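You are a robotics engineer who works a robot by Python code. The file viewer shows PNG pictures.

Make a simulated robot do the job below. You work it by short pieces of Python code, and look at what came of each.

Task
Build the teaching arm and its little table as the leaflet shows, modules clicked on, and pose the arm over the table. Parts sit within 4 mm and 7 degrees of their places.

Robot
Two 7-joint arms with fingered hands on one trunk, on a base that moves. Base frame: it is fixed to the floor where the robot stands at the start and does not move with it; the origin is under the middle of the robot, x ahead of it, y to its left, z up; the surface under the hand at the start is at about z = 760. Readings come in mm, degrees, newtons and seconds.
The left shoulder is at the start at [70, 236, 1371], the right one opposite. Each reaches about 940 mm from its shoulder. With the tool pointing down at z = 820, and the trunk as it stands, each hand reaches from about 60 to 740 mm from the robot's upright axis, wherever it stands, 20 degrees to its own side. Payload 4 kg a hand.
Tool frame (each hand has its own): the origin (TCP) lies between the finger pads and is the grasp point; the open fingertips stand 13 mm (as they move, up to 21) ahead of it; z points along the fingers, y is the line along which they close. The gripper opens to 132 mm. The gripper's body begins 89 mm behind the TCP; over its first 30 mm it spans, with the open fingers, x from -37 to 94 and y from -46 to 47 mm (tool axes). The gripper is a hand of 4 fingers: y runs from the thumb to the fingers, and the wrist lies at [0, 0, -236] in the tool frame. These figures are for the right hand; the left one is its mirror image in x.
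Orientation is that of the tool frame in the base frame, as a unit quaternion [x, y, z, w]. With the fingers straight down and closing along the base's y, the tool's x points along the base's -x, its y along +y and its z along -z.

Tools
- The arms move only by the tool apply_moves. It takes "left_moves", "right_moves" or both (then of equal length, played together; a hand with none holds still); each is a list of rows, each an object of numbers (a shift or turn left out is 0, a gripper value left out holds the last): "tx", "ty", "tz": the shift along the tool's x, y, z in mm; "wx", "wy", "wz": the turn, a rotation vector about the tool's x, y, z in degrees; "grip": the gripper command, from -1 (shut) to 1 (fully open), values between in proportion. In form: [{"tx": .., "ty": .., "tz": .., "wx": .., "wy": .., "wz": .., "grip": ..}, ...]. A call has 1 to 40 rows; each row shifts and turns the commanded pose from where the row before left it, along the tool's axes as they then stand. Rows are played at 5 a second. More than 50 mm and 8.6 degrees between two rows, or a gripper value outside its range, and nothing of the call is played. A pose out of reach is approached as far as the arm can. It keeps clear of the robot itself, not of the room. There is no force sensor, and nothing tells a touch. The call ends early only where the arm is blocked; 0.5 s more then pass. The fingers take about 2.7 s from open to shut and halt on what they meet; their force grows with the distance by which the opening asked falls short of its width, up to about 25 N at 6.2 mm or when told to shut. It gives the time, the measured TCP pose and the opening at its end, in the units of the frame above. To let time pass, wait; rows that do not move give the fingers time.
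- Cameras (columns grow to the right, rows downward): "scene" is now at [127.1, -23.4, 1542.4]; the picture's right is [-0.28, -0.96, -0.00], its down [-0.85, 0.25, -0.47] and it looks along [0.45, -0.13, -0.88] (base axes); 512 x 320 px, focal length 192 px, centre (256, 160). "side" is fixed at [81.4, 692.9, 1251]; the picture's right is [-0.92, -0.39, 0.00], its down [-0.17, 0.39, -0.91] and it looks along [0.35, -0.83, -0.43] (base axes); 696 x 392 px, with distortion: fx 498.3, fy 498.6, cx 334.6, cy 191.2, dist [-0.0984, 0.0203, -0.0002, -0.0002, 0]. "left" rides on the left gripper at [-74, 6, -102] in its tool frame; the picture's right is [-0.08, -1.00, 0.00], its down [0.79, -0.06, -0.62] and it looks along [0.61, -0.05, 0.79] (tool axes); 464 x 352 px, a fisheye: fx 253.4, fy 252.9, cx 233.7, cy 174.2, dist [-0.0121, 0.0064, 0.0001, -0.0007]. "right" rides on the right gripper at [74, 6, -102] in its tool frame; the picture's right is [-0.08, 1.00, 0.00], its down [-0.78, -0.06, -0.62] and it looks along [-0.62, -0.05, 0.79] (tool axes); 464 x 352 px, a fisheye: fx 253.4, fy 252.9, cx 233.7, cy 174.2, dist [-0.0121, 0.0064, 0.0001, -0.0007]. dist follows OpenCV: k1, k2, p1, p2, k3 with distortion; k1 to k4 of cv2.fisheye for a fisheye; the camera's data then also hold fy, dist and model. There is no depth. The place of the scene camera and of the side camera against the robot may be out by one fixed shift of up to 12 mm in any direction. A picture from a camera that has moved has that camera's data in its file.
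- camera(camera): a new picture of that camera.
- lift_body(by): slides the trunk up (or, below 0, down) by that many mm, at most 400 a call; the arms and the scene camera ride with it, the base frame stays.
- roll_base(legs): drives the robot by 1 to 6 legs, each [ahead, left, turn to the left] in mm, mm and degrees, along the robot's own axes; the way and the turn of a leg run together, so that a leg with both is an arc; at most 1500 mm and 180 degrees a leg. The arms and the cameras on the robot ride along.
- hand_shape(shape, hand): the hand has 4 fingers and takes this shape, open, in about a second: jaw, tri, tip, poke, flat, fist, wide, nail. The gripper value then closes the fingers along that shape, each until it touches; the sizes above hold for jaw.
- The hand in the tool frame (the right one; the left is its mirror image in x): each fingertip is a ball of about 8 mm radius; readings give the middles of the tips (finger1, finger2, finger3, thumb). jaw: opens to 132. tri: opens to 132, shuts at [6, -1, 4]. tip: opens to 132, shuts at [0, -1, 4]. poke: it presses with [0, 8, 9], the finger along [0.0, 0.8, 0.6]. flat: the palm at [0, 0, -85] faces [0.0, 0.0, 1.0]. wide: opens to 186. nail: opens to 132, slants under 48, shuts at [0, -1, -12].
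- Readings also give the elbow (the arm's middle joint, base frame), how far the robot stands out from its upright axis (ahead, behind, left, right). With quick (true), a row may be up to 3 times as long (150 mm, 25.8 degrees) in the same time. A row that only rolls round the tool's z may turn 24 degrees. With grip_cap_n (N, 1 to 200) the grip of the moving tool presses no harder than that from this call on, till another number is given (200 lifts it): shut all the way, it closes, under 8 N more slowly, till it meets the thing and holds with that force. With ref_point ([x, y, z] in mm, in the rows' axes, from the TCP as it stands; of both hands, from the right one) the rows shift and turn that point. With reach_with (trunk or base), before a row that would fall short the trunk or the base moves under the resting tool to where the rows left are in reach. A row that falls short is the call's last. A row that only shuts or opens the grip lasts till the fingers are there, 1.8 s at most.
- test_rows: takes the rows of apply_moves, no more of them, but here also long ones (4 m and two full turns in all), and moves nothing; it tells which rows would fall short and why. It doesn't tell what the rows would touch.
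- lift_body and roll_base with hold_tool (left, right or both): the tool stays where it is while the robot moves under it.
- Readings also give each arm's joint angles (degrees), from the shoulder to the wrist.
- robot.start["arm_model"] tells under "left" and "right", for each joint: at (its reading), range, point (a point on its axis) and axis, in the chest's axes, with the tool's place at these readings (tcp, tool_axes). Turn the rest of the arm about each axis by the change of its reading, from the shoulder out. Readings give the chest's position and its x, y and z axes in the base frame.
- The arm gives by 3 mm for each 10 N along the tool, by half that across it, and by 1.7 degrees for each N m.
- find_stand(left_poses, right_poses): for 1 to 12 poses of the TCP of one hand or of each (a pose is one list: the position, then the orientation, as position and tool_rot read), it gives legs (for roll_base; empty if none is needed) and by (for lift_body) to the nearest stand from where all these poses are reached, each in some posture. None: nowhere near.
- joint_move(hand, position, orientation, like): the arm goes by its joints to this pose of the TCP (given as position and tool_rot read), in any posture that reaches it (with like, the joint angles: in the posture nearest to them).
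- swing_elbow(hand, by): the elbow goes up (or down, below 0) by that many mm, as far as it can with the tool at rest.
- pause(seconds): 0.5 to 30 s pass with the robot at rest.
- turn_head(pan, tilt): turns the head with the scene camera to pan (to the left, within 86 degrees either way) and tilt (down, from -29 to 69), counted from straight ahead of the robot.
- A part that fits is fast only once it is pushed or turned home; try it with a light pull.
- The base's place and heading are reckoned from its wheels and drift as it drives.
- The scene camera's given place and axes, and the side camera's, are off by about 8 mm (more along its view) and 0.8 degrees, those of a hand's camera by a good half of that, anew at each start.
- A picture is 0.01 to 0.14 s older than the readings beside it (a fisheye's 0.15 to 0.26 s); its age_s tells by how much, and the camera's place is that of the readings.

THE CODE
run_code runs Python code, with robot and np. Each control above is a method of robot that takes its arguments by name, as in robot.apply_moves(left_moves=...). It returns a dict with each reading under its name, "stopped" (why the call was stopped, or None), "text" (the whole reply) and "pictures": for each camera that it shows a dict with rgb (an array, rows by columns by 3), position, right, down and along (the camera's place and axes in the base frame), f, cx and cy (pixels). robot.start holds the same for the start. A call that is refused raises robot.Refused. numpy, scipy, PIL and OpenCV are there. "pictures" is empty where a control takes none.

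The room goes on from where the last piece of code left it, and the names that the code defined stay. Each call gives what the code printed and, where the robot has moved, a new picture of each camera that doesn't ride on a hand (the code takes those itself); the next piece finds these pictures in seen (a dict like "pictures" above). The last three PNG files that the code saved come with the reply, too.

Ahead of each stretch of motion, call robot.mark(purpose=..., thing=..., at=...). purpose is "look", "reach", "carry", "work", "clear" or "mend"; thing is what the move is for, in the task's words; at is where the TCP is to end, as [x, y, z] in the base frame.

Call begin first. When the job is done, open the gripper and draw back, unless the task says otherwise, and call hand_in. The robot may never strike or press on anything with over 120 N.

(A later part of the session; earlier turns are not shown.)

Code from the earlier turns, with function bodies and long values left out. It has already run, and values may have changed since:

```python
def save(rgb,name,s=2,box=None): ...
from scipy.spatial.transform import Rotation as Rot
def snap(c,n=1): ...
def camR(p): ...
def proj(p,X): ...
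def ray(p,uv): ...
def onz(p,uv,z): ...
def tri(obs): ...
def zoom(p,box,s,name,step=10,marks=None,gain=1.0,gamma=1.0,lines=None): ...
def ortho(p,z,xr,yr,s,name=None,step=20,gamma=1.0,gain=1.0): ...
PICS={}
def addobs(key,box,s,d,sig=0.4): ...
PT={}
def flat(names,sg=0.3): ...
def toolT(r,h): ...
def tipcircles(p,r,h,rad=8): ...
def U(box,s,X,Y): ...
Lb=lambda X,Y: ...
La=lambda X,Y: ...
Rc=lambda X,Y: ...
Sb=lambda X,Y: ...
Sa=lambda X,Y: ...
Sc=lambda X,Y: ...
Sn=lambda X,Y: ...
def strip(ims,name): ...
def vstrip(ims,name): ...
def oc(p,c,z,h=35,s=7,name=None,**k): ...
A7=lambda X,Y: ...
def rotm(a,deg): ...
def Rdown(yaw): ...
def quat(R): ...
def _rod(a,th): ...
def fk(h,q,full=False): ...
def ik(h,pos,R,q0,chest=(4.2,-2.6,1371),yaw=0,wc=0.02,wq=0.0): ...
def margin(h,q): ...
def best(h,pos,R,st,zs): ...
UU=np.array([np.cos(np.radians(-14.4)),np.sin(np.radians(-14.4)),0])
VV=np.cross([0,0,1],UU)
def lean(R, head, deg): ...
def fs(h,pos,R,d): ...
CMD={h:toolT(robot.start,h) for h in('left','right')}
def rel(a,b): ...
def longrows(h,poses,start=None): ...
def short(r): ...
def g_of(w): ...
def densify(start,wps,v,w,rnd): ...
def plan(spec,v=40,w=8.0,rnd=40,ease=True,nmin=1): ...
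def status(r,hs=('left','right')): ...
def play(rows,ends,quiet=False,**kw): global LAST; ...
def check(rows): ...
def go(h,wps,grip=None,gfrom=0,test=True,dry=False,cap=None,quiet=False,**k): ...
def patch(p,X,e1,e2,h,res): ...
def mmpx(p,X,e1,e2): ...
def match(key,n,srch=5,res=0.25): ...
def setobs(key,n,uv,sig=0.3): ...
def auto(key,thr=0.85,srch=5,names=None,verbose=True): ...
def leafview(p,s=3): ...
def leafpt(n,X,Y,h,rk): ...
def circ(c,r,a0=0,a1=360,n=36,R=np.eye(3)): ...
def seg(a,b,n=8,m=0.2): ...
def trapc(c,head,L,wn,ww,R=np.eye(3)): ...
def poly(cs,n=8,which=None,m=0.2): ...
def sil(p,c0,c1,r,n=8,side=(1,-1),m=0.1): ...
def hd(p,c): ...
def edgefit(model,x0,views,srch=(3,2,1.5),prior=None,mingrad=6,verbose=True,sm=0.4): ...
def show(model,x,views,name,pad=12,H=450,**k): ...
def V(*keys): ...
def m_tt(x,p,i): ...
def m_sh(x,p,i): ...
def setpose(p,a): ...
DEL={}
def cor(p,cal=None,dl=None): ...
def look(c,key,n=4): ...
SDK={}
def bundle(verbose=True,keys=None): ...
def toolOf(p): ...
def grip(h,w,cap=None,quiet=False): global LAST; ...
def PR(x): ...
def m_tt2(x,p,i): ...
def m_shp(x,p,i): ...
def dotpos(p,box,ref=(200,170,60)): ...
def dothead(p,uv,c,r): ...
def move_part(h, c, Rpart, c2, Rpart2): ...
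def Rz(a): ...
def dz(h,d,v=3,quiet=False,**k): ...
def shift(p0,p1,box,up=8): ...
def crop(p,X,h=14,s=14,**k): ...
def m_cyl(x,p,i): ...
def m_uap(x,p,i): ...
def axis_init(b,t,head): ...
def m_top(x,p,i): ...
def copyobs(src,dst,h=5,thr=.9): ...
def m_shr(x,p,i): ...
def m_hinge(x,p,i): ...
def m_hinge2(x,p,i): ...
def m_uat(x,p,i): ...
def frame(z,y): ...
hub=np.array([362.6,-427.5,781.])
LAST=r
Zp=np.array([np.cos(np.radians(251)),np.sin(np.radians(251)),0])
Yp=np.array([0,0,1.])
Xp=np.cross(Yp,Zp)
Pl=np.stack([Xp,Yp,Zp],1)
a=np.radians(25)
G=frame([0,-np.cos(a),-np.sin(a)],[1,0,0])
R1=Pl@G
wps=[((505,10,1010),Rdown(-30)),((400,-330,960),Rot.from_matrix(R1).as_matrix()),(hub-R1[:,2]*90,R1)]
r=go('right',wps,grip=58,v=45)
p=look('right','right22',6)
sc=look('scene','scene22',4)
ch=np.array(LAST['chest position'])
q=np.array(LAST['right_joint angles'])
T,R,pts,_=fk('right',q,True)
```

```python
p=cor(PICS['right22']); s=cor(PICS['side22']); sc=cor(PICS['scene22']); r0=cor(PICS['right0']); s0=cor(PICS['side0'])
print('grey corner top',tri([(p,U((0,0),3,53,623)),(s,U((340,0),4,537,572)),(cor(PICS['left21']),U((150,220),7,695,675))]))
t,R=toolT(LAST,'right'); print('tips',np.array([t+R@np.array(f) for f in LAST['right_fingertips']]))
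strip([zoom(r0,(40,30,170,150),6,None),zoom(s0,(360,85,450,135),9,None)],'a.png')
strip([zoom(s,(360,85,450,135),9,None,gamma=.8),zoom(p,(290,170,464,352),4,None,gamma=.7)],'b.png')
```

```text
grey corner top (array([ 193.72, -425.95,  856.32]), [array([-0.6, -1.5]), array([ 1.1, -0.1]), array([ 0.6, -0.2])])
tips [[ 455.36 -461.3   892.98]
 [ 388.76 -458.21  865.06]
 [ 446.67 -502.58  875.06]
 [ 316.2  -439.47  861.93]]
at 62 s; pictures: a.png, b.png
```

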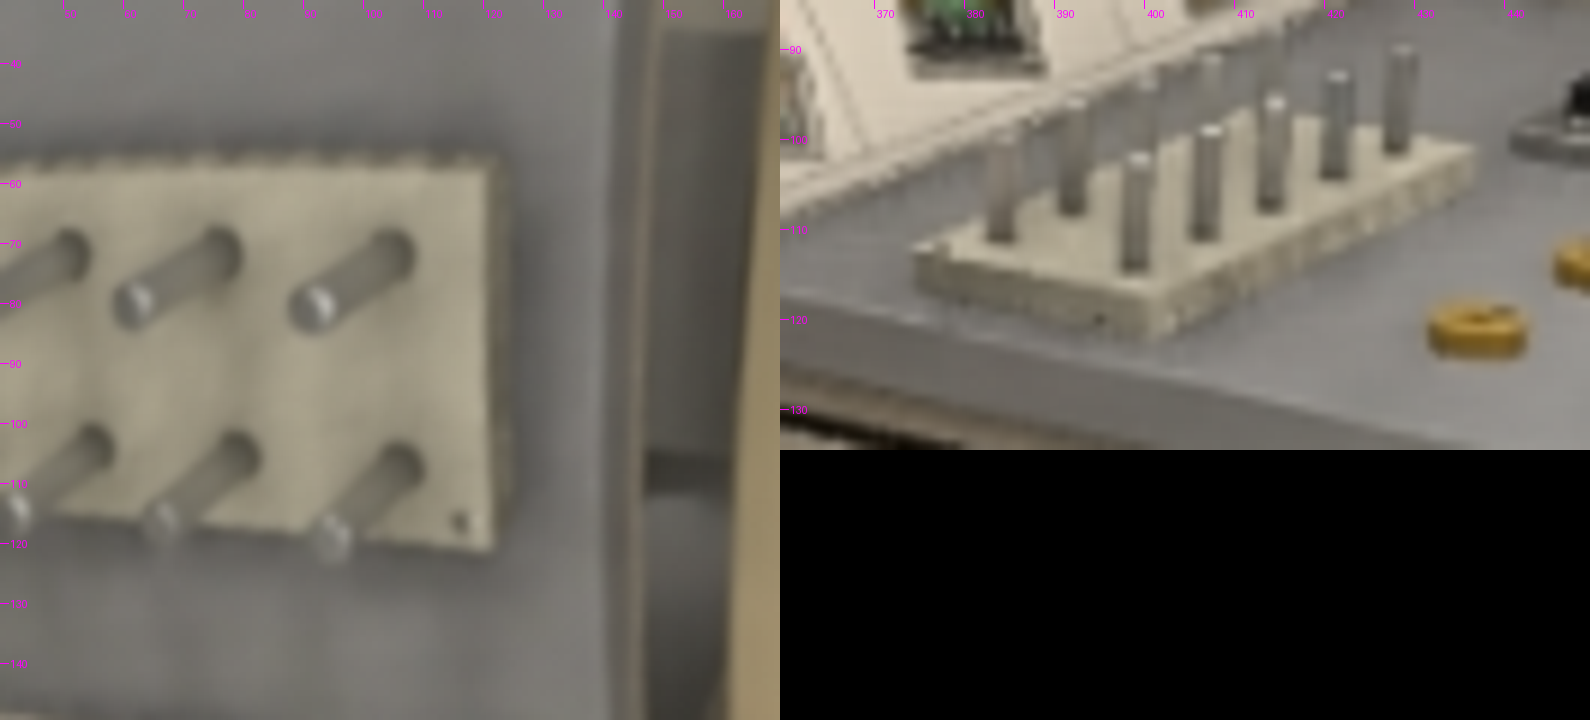

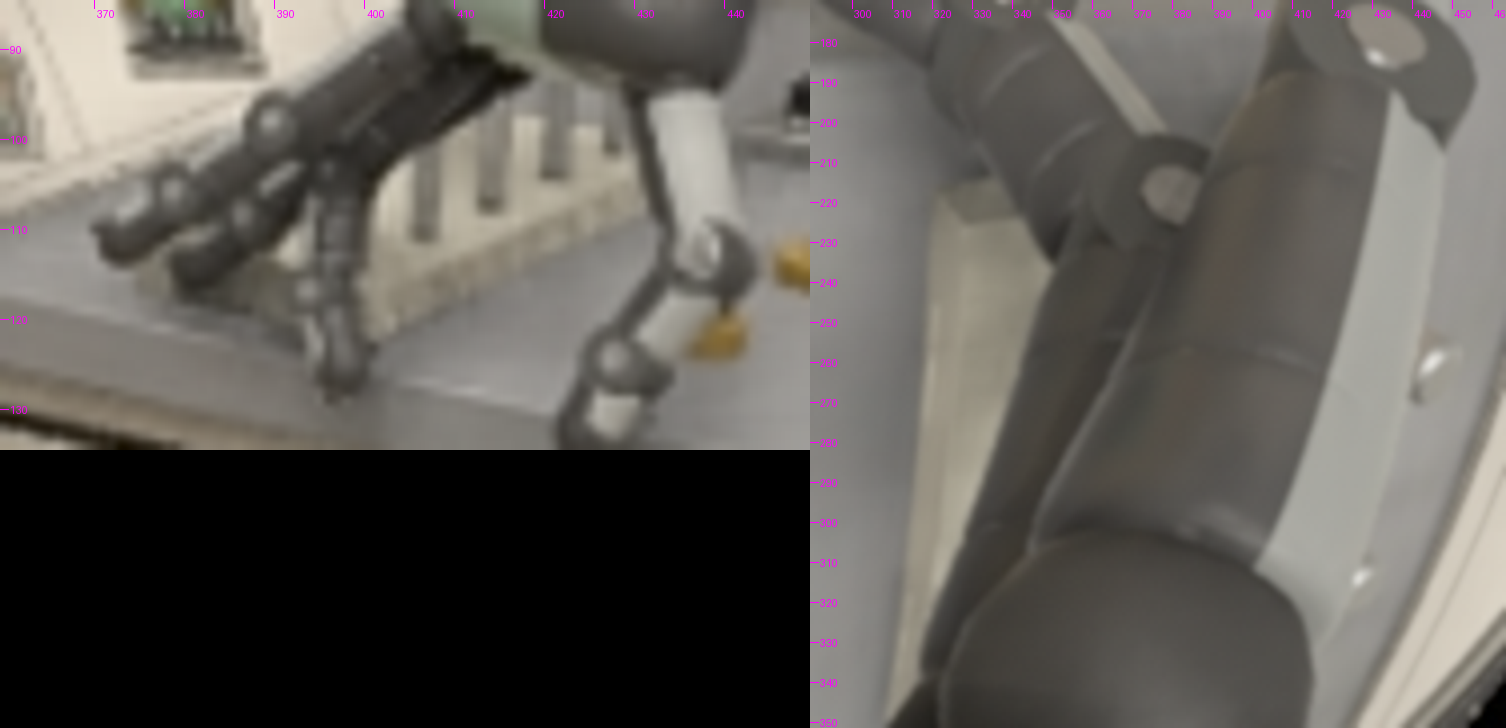

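```python
for q_ in[(53,623),(560,588),(880,562),(1380,520)]:
    X=onz(p,U((0,0),3,*q_),856); print(X,X@UU,X@VV)
print('hub u,v',hub@UU,hub@VV)
R0=Pl@frame([0,-1,0],[1,0,0])
robot.mark(purpose='mend',thing='draw the finger off the pin block',at=[366,-416,890])
t,R=CMD['right']
r=go('right',[(t+35*VV+[0,0,22],R),(hub+[0,0,105]+6*VV,R0)],v=20,w=6,rnd=10)
p=look('right','right23',6); s=look('side','side23',8); auto('right23')
print('pin block shift',shift(PICS['side8'],PICS['side23'],(404,88,436,112)),shift(PICS['side0'],PICS['side23'],(374,98,402,122)))
zoom(p,(0,0,464,352),3,'a.png',step=20,gamma=.85)
```

```text
[ 193.3  -427.14  856.  ] 293.44981316803535 -365.6471246170262
[ 324.79 -459.46  856.  ] 428.8458823186874 -364.25494687842667
[ 382.02 -474.44  856.  ] 488.0028124877449 -364.5285934955494
[ 517.73 -513.39  856.  ] 629.1386371435423 -368.51108306771215
hub u,v 457.52318098821706 -323.89434829651344
right pos [ 363.1 -421.6  882.1] err [-0.99  0.09 -3.9 ] [ 0.49 -0.49 -0.12] w 57.4 q [  93.   83. -115.  120.  -70.  -10.  144.]
t 64.2 chest [3.7, -0.6, 1303.9] stopped None
right23 
pin block shift (array([ 0.12, -4.  ]), 0.116) (array([ 0.5 , -0.12]), 0.302)
at 64 s; pictures: scene, side, a.png
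```

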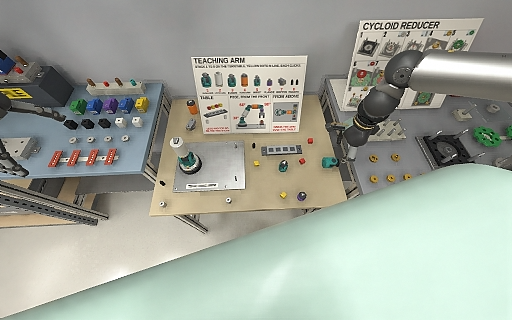

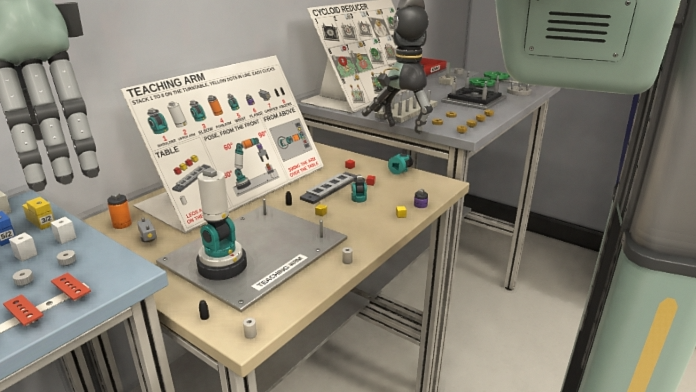

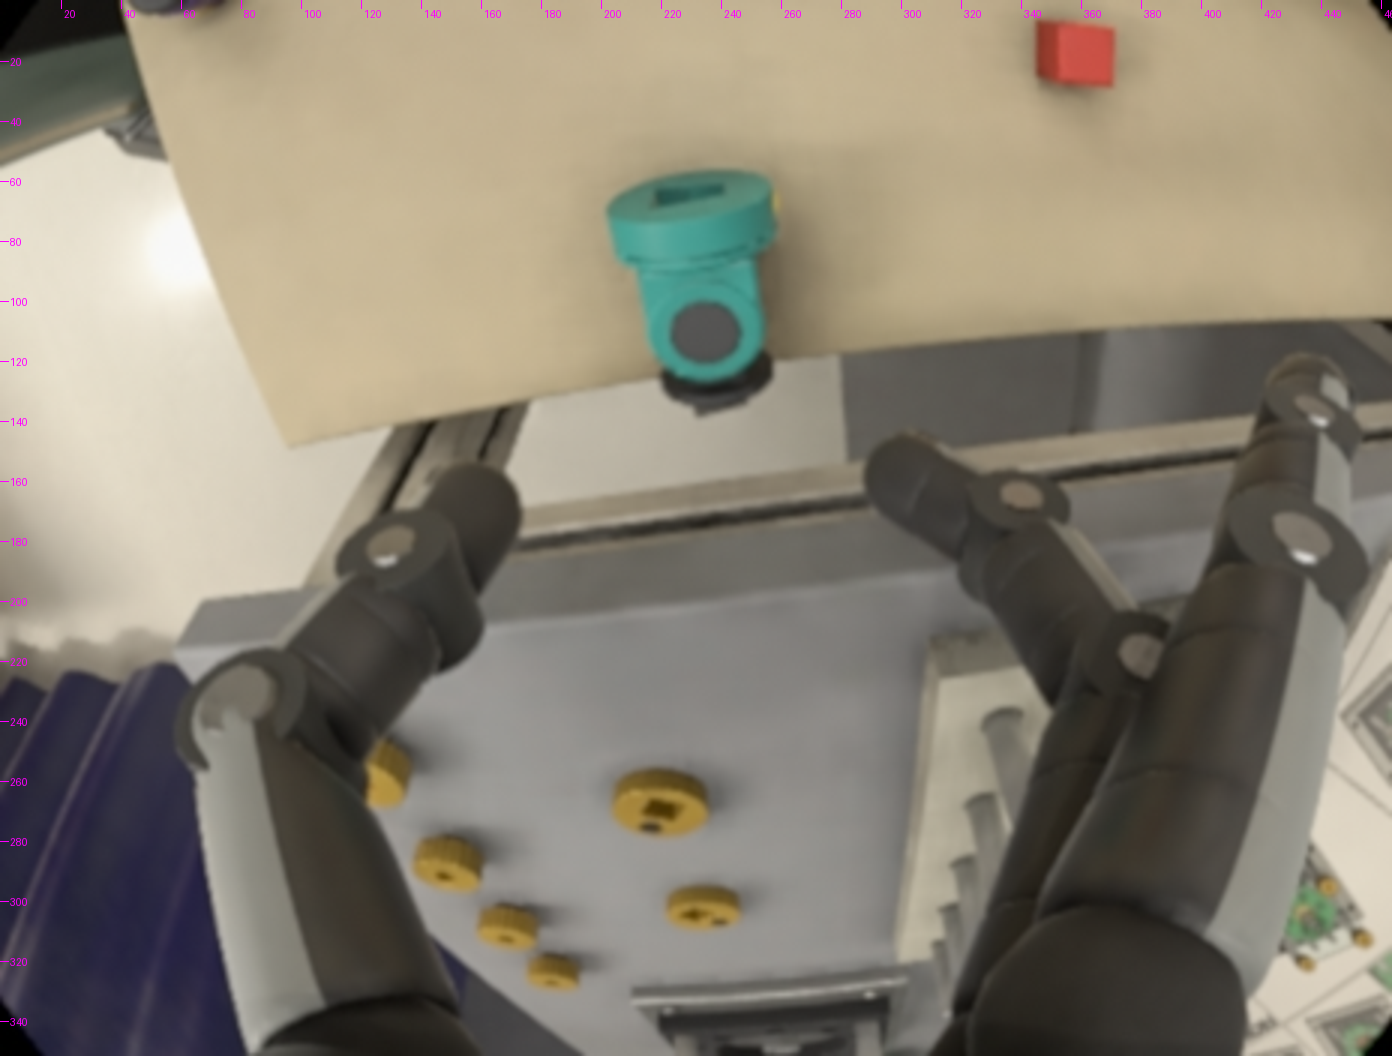

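```python
addobs('right22',(0,0),3,dict(lBR=(1150,47),r2=(1058,139),cap=(701,360),tc=(243,513)),0.7)
addobs('right23',(0,0),3,dict(r2=(1086,56),cap=(705,332),tc=(290,446)),0.7)
addobs('right8',(0,0),3,dict(tc=(917,38)),0.7); addobs('side22',(340,0),4,dict(tc=(516,733)),.5)
SDK['right22']=np.array([1.5,1.5,1.5,.4,.4,.4])
bundle(False); print(PT['cap'],PT['tc'],DEL['right22'],DEL['right23'])
RY=np.array([[1,0,0],[0,0,-1],[0,1,0]]).T   # circle plane normal along part Y
def lying(x):
    Z=np.array([np.cos(np.radians(x[3])),np.sin(np.radians(x[3])),0]); Y=np.array([0,0,1.]); return np.stack([np.cross(Y,Z),Y,Z],1)@rotm([1,0,0],x[4])@rotm([0,0,1],x[5])
def m_ly(x,p,i):
    c=np.array(x[:3]); R=lying(x); z=R[:,2]; hz,wy,rc,rr,rk=x[6:]
    if p['name']=='side': return [circ(c+z*.5,rr,-80,100,14,R)]
    cap=c+z*hz+R[:,1]*wy
    o=[circ(cap,rc,0,360,24,R@RY)]+sil(p,c+z*1,c+z*10,rr,5)
    o+=[circ(c+z*.5,rr,30,150,12,R)] if i==0 else [circ(c+z*.5,rr,205,335,12,R)]
    o+=[circ(cap-R[:,1]*1.5,rk,-20,20,5,R@RY),circ(cap-R[:,1]*1.5,rk,160,200,5,R@RY)]
    return o
vs=V('right22','right23','side23')
xl=edgefit(m_ly,[372.9,-397.8,781.5,251,0,0,31.4,20.5,9,21.5,15],vs,srch=(4,3,2,1.5),prior=[9,9,3,9,5,3,5,3,5,3,5]); show(m_ly,xl,vs,'a.png',H=550)
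```

```text
[ 363.57 -427.24  798.99] [ 197.09 -415.4   757.48] [-0.32 -1.46 -0.47  0.36 -0.36  0.77] [ 0.12  0.06  0.3  -0.02  0.03 -0.01]
[ 373.17 -394.82  782.39  254.29    4.89    1.12   32.32   20.05    9.27   21.67   15.03] med res px 0.11 n 124
at 64 s; pictures: a.png
```

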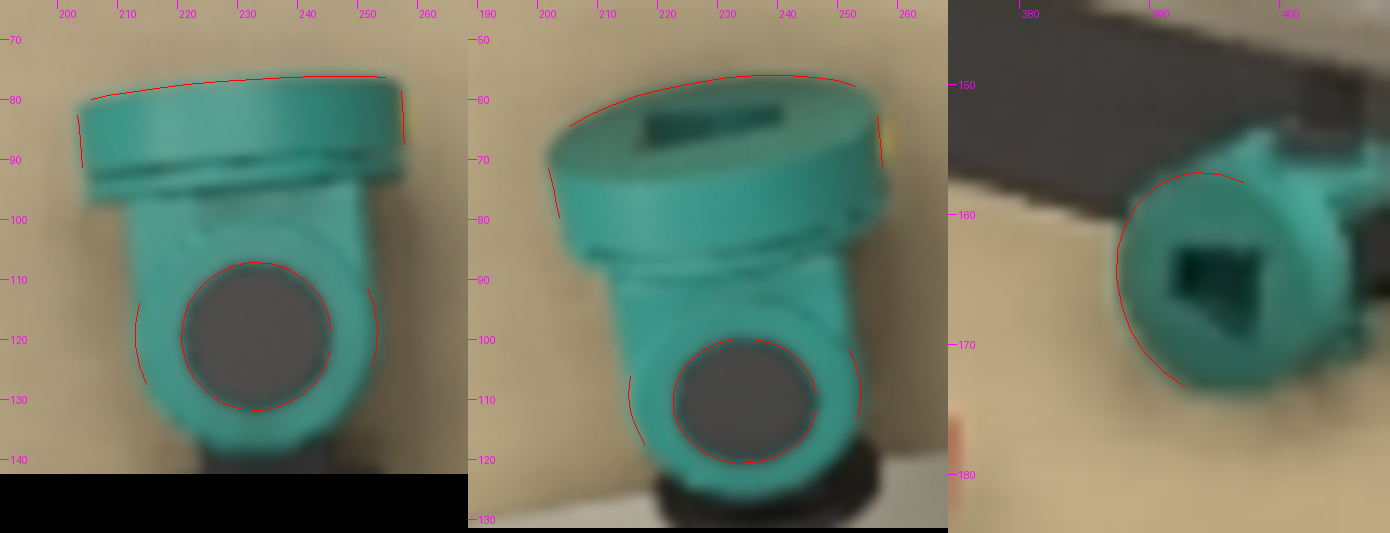

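```python
Pl=lying(xl); hub=np.array(xl[:3])+Pl[:,2]*xl[6]; print(hub)
t,R=toolOf(cor(PICS['right23'])); e=t-CMD['right'][0]; print(e)
R0=Rdown(-90-11)
robot.mark(purpose='mend',thing='pinch the lying elbow by its hub',at=[float(hub[0]),float(hub[1]),784])
tg=hub+[0,0,4.6]-e*[.7,.7,.75]
r=go('right',[(tg+[0,0,70]+3*VV,R0),(tg,R0)],v=22,grip=50,rnd=15); print(r['right_fingertips'])
p=look('right','right24',6); s=look('side','side24',8)
strip([zoom(p,(130,60,350,250),5,None,gamma=.8,lines=[proj(p,a) for a,b in m_ly(xl,p,1)]),zoom(s,(365,115,435,190),10,None,gamma=.8)],'a.png')
```

```text
[ 364.45 -425.82  779.63]
[-1.04 -0.53 -4.2 ]
right pos [ 365.6 -426.   784.5] err [ 0.42 -0.55 -2.88] [ 0.38 -0.28 -0.03] w 49.9 q [  85.   75. -125.  110.  -52.  -14.  131.]
t 65.8 chest [3.9, 0.7, 1299.1] stopped None
[[22.8, 100.3, -10.4], [-0.6, 33.3, 4.9], [-23.1, 100.5, -11.0], [0.1, -34.4, 3.6]]
at 66 s; pictures: scene, side, a.png
```

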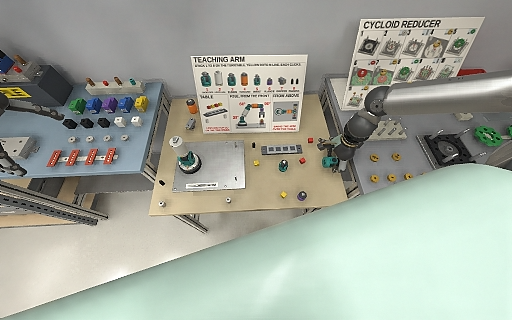

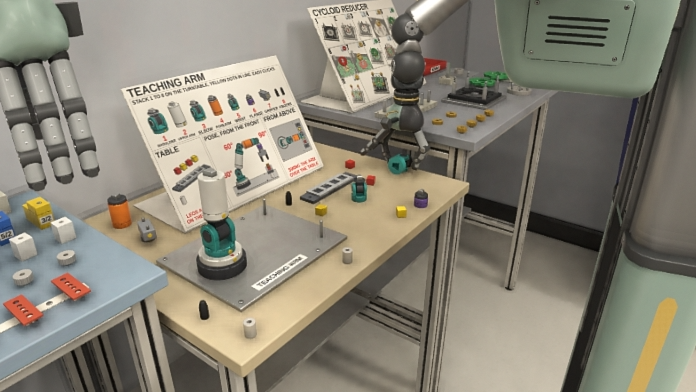

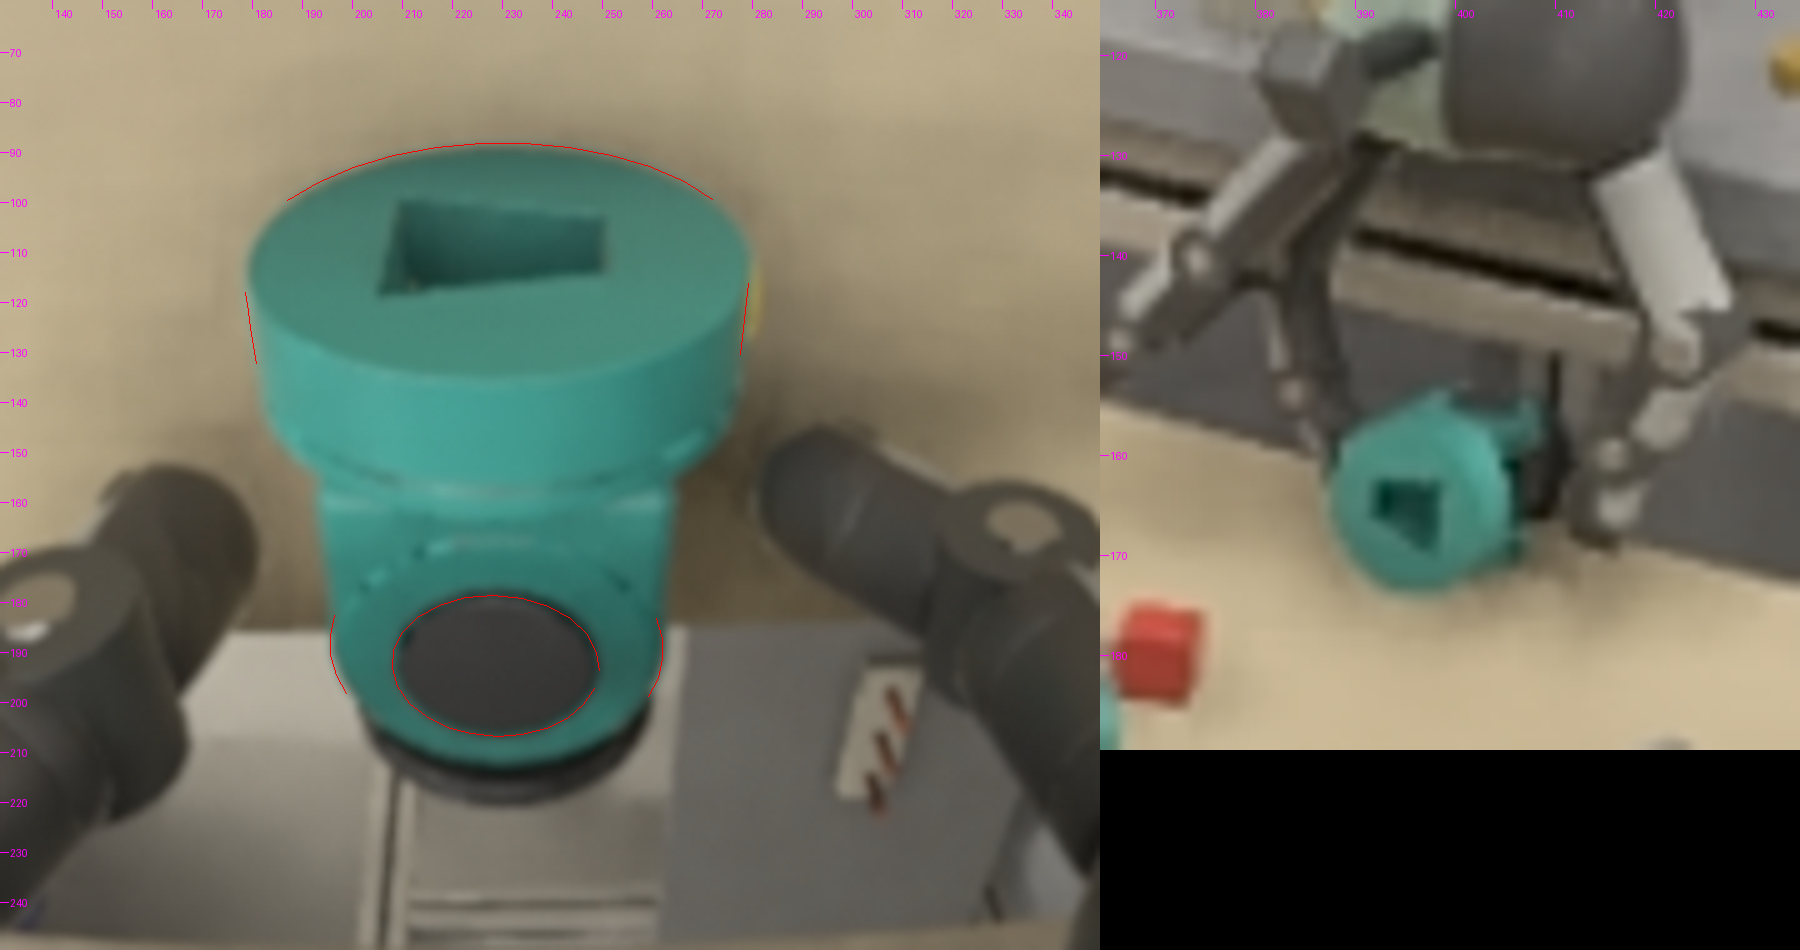

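```python
r=grip('right',0,cap=15)
p=look('right','right25',4); s=look('side','side25',6)
strip([zoom(p,(130,60,350,250),5,None,gamma=.8,lines=[proj(p,a) for a,b in m_ly(xl,p,1)]),zoom(s,(365,115,435,190),10,None,gamma=.8)],'a.png')
```

```text
right pos [ 365.9 -426.   784.3] err [ 0.72 -0.55 -3.08] [ 0.36 -0.44 -0.12] w 24.3 q [  85.   75. -125.  110.  -52.  -14.  131.]
t 67.7 chest [4.1, 0.8, 1299.1] stopped None
[[22.8, 90.7, -3.5], [0.3, 18.9, 5.5], [-22.3, 89.8, -1.7], [-0.4, -20.9, 2.9]]
at 68 s; pictures: scene, side, a.png
```

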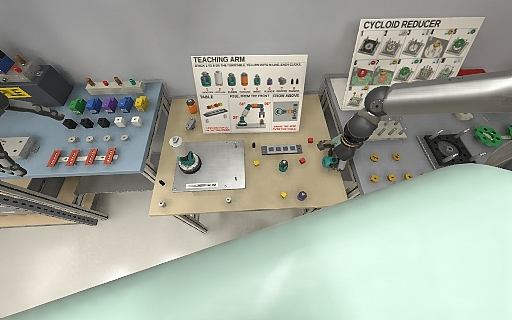

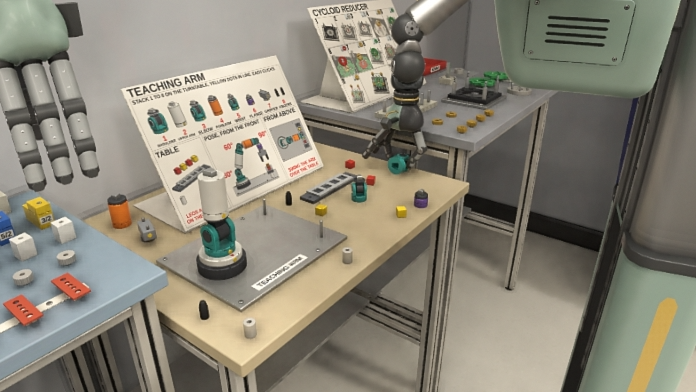

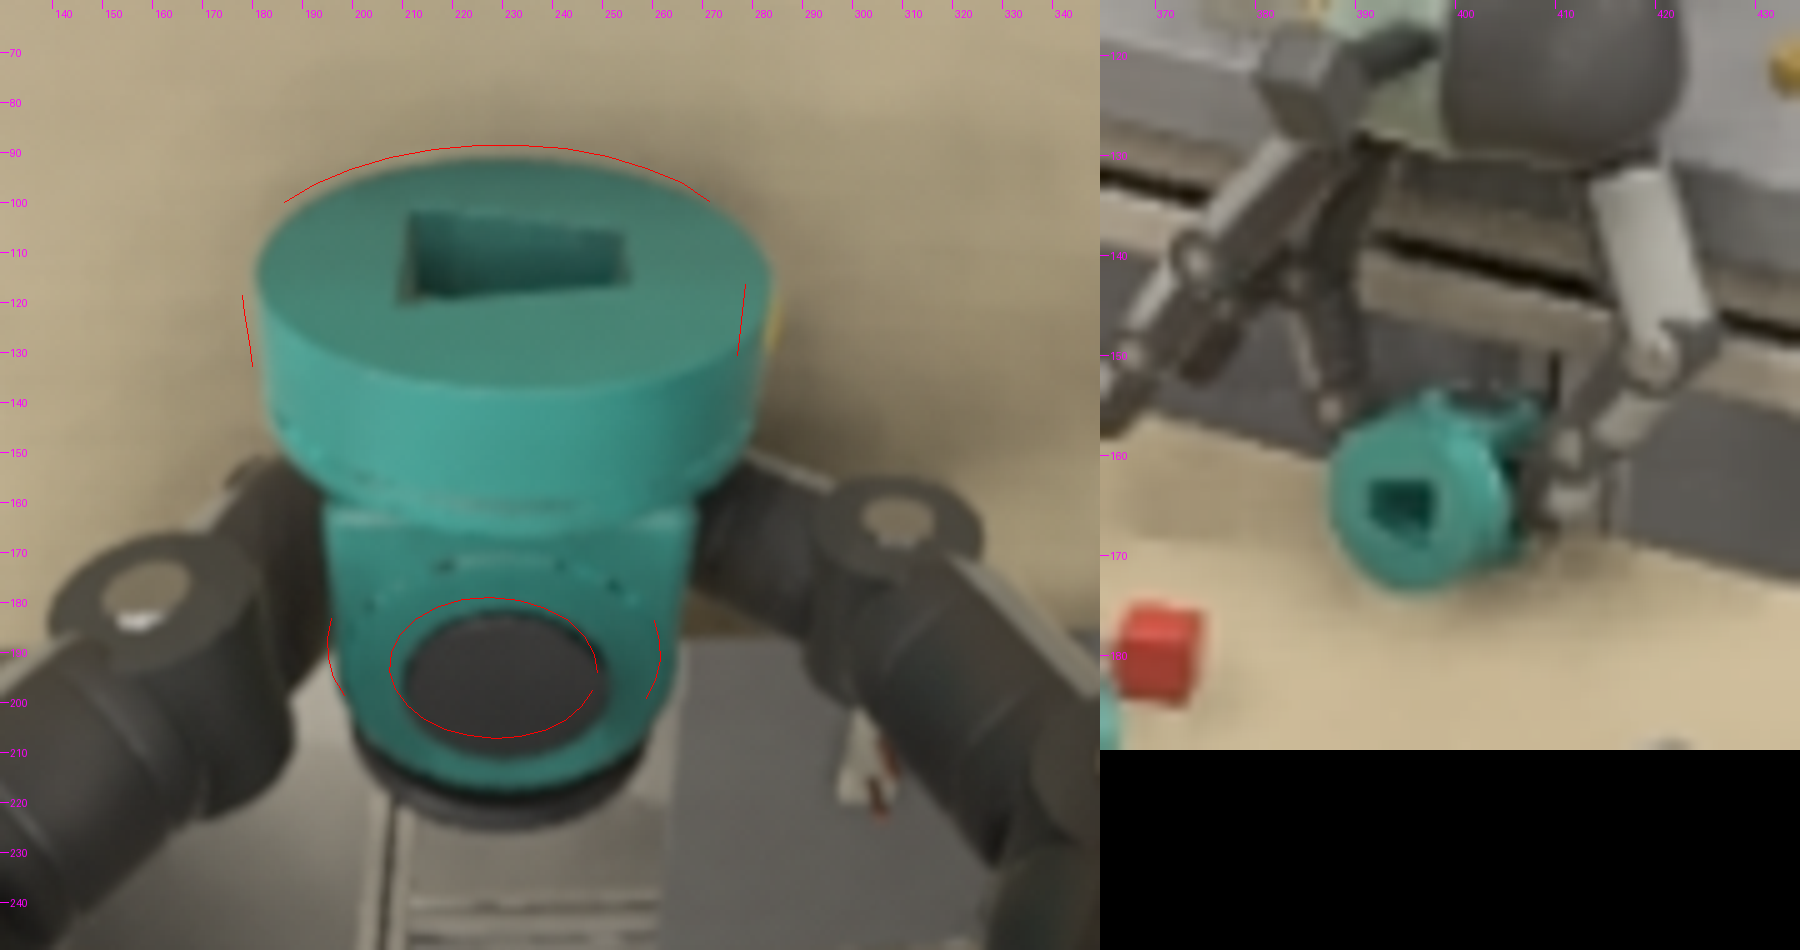

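```python
robot.mark(purpose='carry',thing='elbow module',at=[530.7,110.2,970])
t,R=CMD['right']
def Rpath(s): return lean(Rdown(-101+s*177),75.5,90*s)
w0=[(t+[0,0,50]+12*VV,R)]
hov=np.array([530.7,110.2,995])
rest=[(t+[0,0,130]+50*VV,R),((410,-250,960),Rpath(.25)),((445,-150,1000),Rpath(.5)),((480,-60,1010),Rpath(.75)),((512,40,1005),Rpath(1)),(hov,Rpath(1))]
go('right',w0+rest,dry=True,v=35); go('right',w0+rest+[(hov-[0,0,35],Rpath(1))],dry=True,v=35)
r=go('right',w0,v=15); print(r['right_fingertips'])
p=look('right','right26',4)
strip([zoom(p,(130,60,350,250),5,None,gamma=.8)],'a.png'); print(shift(PICS['right25'],PICS['right26'],(200,95,265,215)))
```

```text
31 every row is in reach
32 every row is in reach
right pos [ 366.5 -413.7  833.6] err [-1.67  0.12 -3.78] [ 0.36 -0.44 -0.03] w 24.3 q [  90.   78. -121.  116.  -61.  -13.  136.]
t 69.7 chest [4.1, 0.8, 1299.1] stopped None
[[23.0, 78.2, 3.7], [0.3, 18.9, 5.5], [-23.7, 76.7, 4.0], [-0.4, -20.9, 2.9]]
(array([0.  , 0.12]), 0.971)
at 70 s; pictures: scene, side, a.png
```

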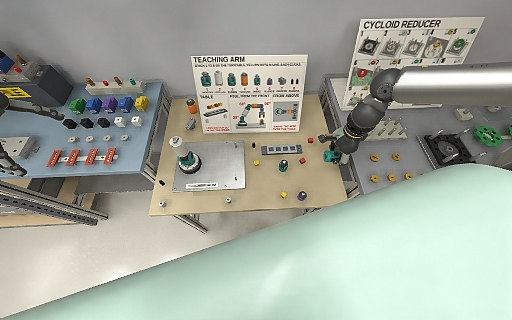

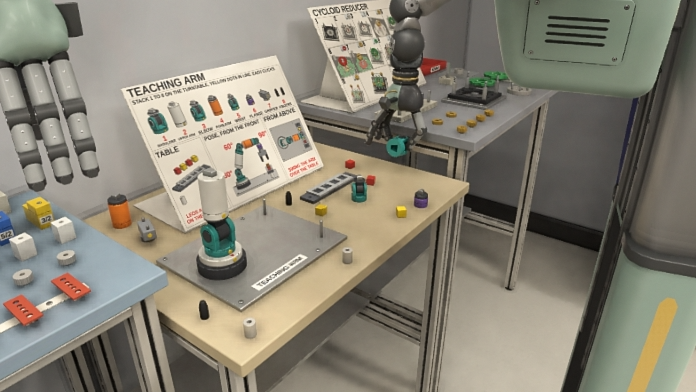

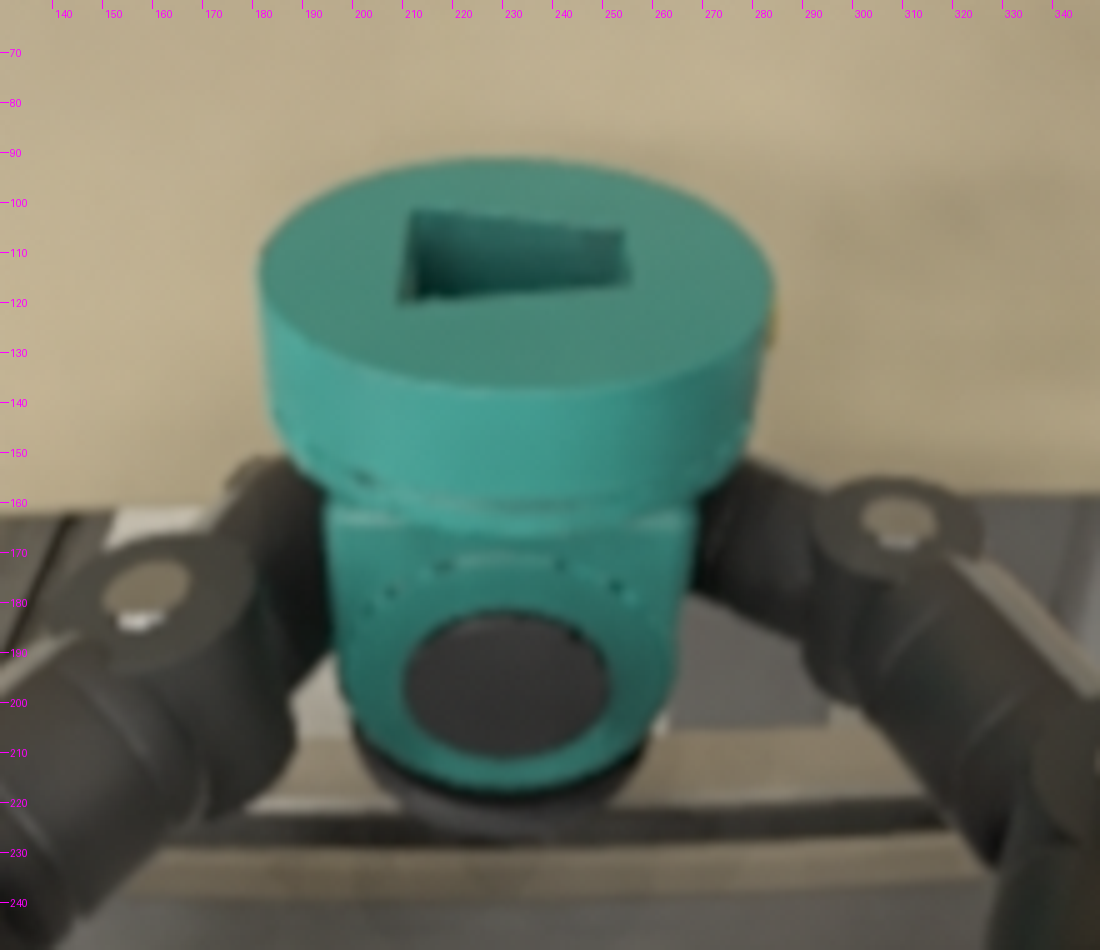

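```python
def pose6(x,R0): return np.array(x[:3]),Rot.from_rotvec(np.radians(x[3:6])).as_matrix()@R0
ELG=dict(hz=32.3,wy=20.05,rc=9.27,rr=21.6,L=18.6,wn=10.6,ww=18.6)
def mk_el(R0):
    def m(x,p,i):
        c,R=pose6(x,R0); z=R[:,2]; g=ELG
        L,wn,ww=(x[6:9] if len(x)>6 else (g['L'],g['wn'],g['ww']))
        cap=c+z*g['hz']+R[:,1]*g['wy']
        return [circ(cap,g['rc'],0,360,24,R@RY),circ(c+z*.2,g['rr'],190,350,20,R),circ(c,g['rr'],40,140,12,R)]+sil(p,c+z*2,c+z*10,g['rr'],5)+poly(trapc(c,0,L,wn,ww,R),n=6)
    return m
v=V('right24'); m=mk_el(Pl); xa=edgefit(m,list(xl[:3])+[0,0,0,18.6,10.6,18.6],v,prior=[9,9,9,9,9,9,9,9,9]); a=show(m,xa,v,None)
ELG.update(L=xa[6],wn=xa[7],ww=xa[8])
v=V('right26'); d=toolOf(v[0])[0]-toolOf(V('right24')[0])[0]
xb=edgefit(m,list(xa[:3]+d+[1,0,2])+list(xa[3:6]),v,srch=(5,3,2,1.5),prior=[9,9,9,9,9,9]); b=show(m,xb,v,None); strip([a,b],'a.png')
c,Rpt=pose6(xb,Pl); t,R=toolOf(v[0]); IH=(R.T@(c-t),R.T@Rpt); print(IH)
def tool_for(IH,c,Rp):
    R=Rp@IH[1].T; return (np.array(c,float)-R@IH[0],R)
hovp=tool_for(IH,(530.7,110.2,957),Rz(165.1)); print(hovp)
rest=rest[:-2]+[(hovp[0]-70*VV+[0,0,14],hovp[1]),(hovp[0]+[0,0,6]-8*VV,hovp[1]),hovp]
go('right',rest,dry=True,v=35)
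```

```text
[ 373.06 -395.61  781.29   -0.37    0.02    0.1    18.61   10.92   19.13] med res px 0.13 n 88
[ 375.91 -383.72  833.85   -1.16    1.83   -1.86] med res px 0.11 n 87
(array([31.28,  3.68,  0.35]), array([[-0.12, -0.05, -0.99],
       [ 0.99,  0.  , -0.12],
       [ 0.01, -1.  ,  0.05]]))
(array([530.25, 108.36, 988.44]), array([[ 0.12, -0.96,  0.25],
       [ 0.02,  0.25,  0.97],
       [-0.99, -0.12,  0.05]]))
30 every row is in reach
at 70 s; pictures: scene, side, a.png
```

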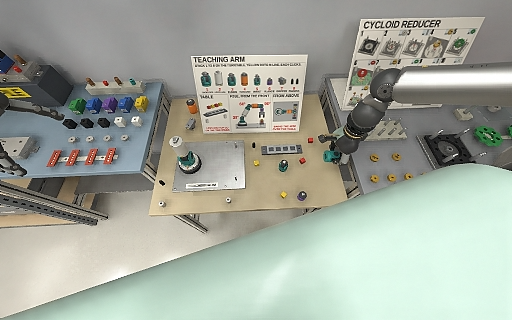

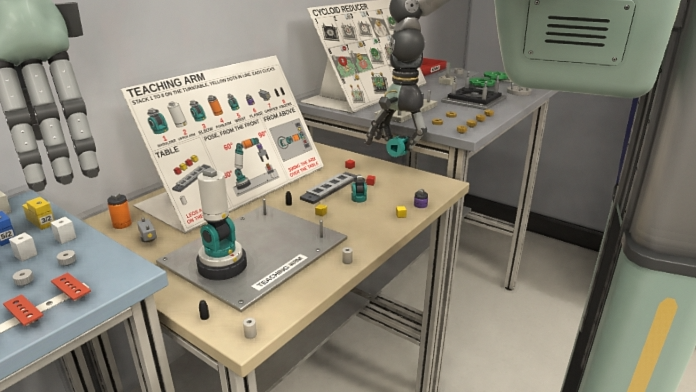

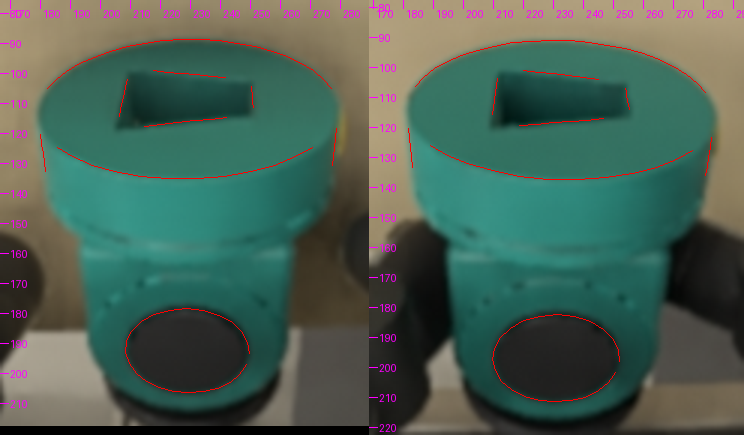

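```python
r=go('right',rest,v=35,rnd=30); print(r['right_fingertips'])
p=look('right','right27',6); s=look('side','side27',8); l=look('left','left27',8); auto('right27'); copyobs('left14','left27')
print(shift(PICS['right26'],PICS['right27'],(200,95,265,215)))
zoom(p,(0,0,464,352),3,'a.png',step=20,gamma=.9)
strip([zoom(s,(170,110,245,200),9,None,gamma=.9),zoom(l,(285,205,360,295),9,None,gamma=.9)],'b.png')
```

```text
right pos [528.7 107.9 987.6] err [-1.55 -0.46 -0.84] [ 0.32 -0.18 -0.03] w 24.4 q [  63.   33. -113.   93.   32.   18.  -32.]
t 77.2 chest [5.1, -0.5, 1300.3] stopped None
[[23.0, 78.2, 3.7], [0.3, 18.9, 5.5], [-23.7, 76.7, 4.0], [-0.4, -20.9, 2.9]]
right27 
(array([-1.  , -0.62]), 0.092)
at 77 s; pictures: scene, side, a.png, b.png
```

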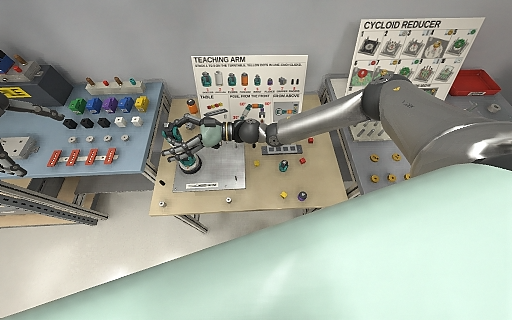

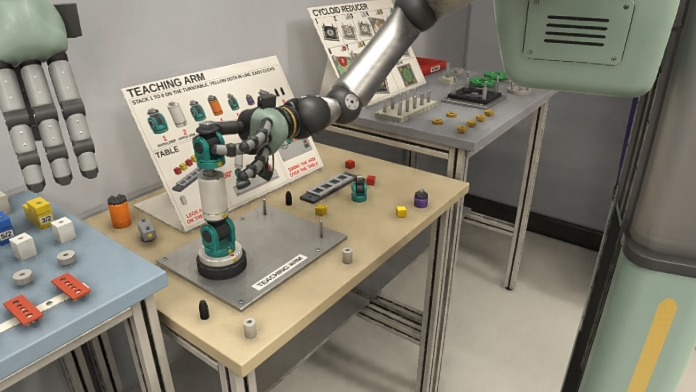

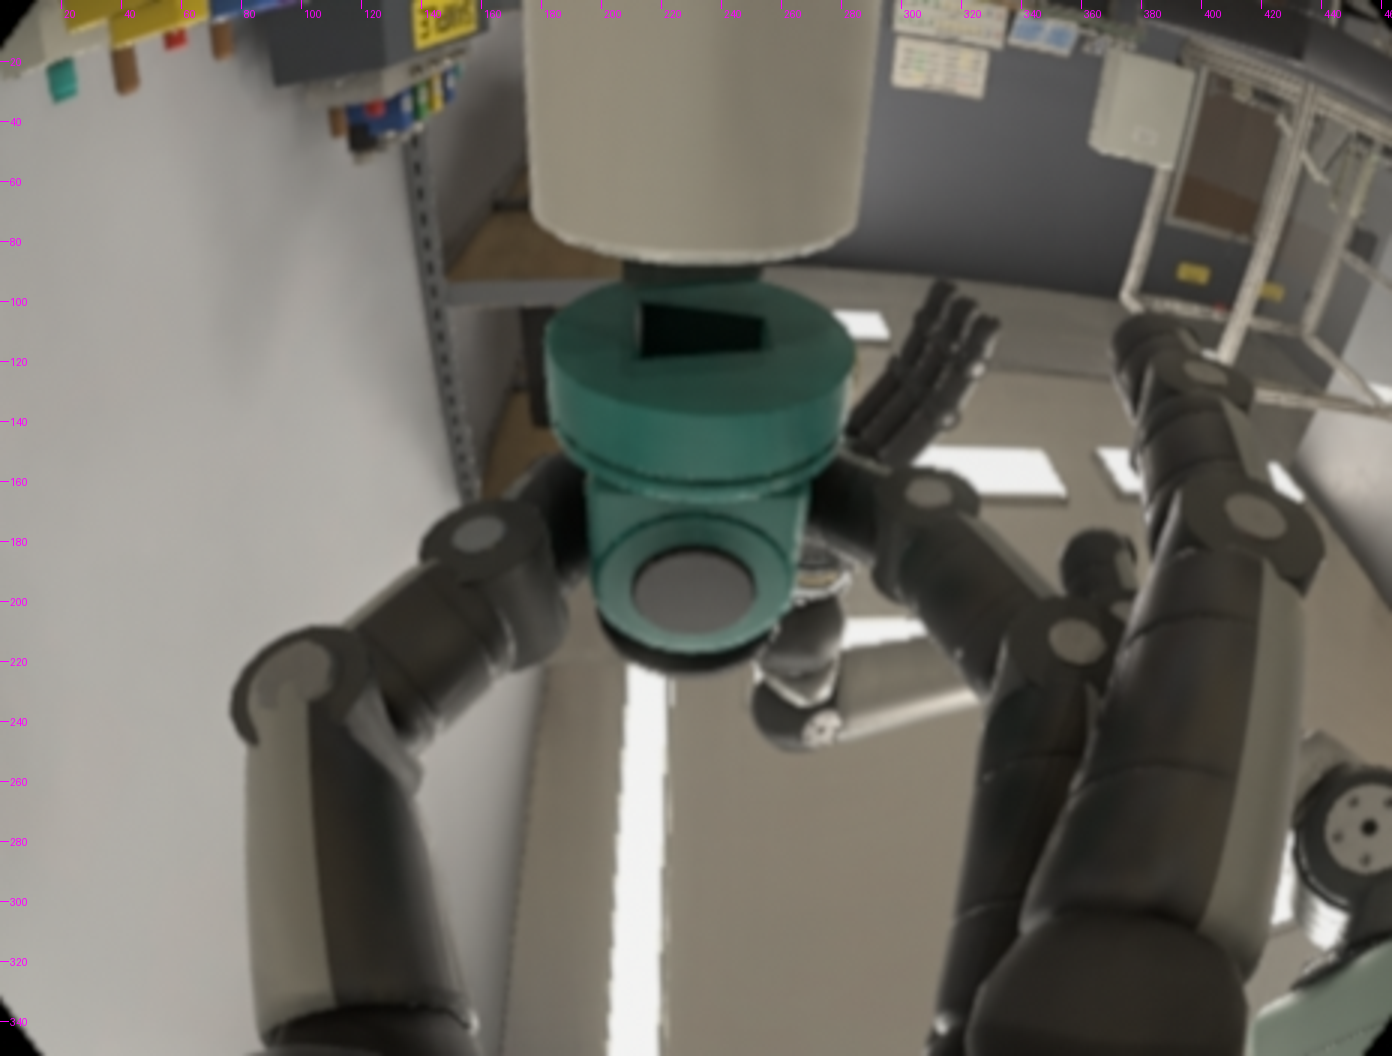

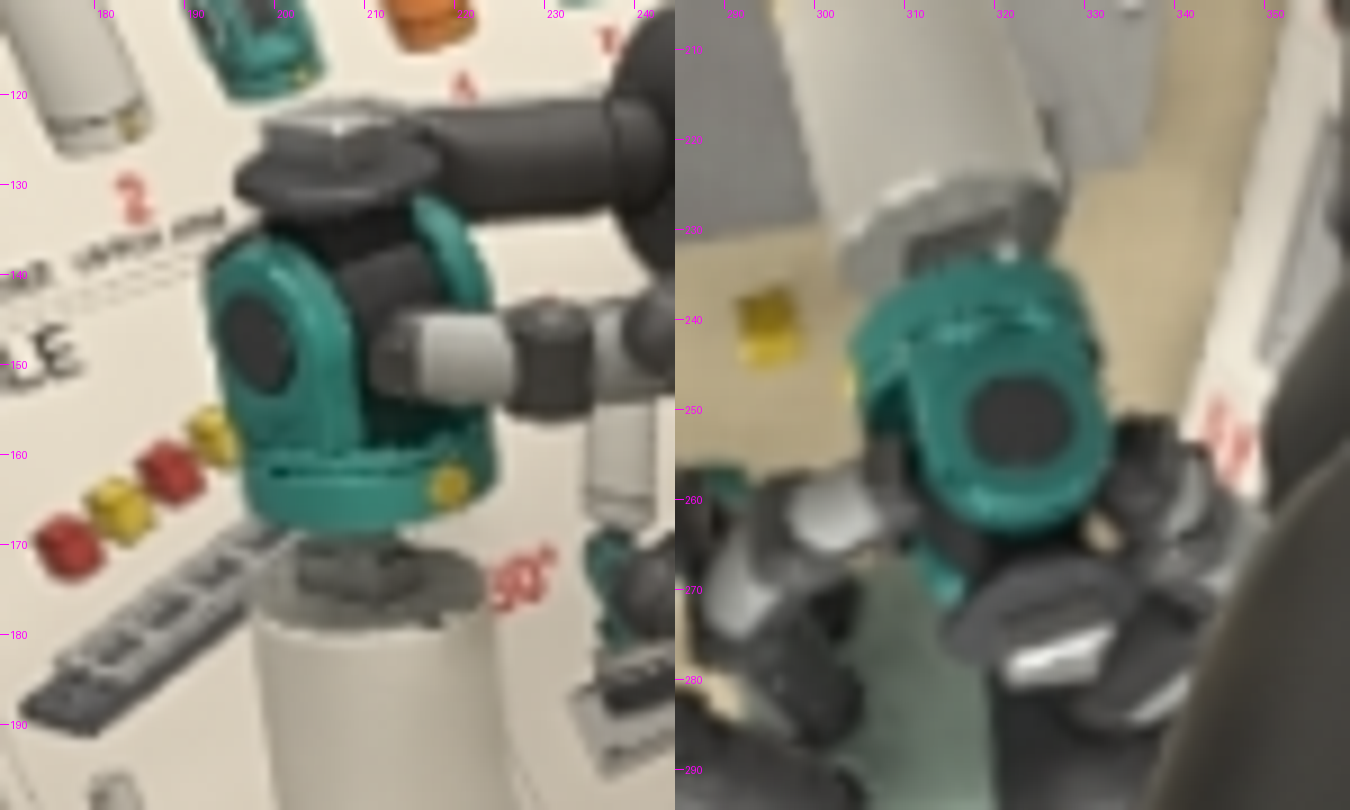

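```python
bundle(False)
vs=V('right27','side27','left27'); Ps=Rz(165.1)
def m_el2(x,p,i):
    c,R=pose6(x,Ps); z=R[:,2]; g=ELG; a=hd(p,c)-165.1
    if p['name']=='right': return mk_el(Ps)(x[:6],p,i)
    cap=c+z*g['hz']-R[:,1]*g['wy']
    return [circ(cap,g['rc'],0,360,20,R@RY),circ(c+z*.3,g['rr'],a-70,a+70,16,R)]+sil(p,c+z*2,c+z*10,g['rr'],4,(1,-1) if p['name']=='side' else (1,))
x0=[530,109.5,956.5,0,0,0]
xr_=edgefit(m_el2,x0,vs[:1],srch=(5,3,2,1.5),prior=[9]*6)
xs_=edgefit(m_el2,xr_,vs[1:],srch=(3,2,1.5),prior=[9]*6)
def m_ua3(x,p,i):
    cx,cy,z=x[:3]; r=x[3]; a=hd(p,(cx,cy,0))
    if p['name']=='right': return sil(p,(cx,cy,z-30),(cx,cy,z-3),r,10)+[circ((cx,cy,z-1),r-.3,a-70,a+70,16)]
    return sil(p,(cx,cy,z-45),(cx,cy,z-3),r,10)+[circ((cx,cy,z-.7),r-.5,a-50,a+50,10)]
ur=edgefit(m_ua3,[530.7,110.2,938,20.6],vs[:1],srch=(5,3,2),prior=[9,9,9,.1]); us=edgefit(m_ua3,[530.7,110.2,938,20.6],vs[1:],srch=(2,1.5),prior=[9,9,9,9])
for n,a_,b_ in(('right',xr_,ur),('side+left',xs_,us)):
    d=a_[:3]-b_[:3]; print(n,'du %.2f dv %.2f dz %.2f'%(d@UU,d@VV,d[2]))
vstrip([strip([show(m_el2,xr_,vs[:1],None),show(m_el2,xs_,vs[1:],None)],None),strip([show(m_ua3,ur,vs[:1],None),show(m_ua3,us,vs[1:],None)],None)],'a.png')
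```

```text
[529.56 109.18 956.44   0.17  -0.09  -0.54] med res px 0.22 n 70
[528.94 107.45 956.18   0.06   3.2    2.23] med res px 0.26 n 81
[530.24 108.04 938.73  20.6 ] med res px 0.11 n 36
[531.23 108.76 939.74  21.23] med res px 0.18 n 60
right du -0.94 dv 0.93 dz 17.71
side+left du -1.89 dv -1.84 dz 16.45
at 77 s; pictures: a.png
```

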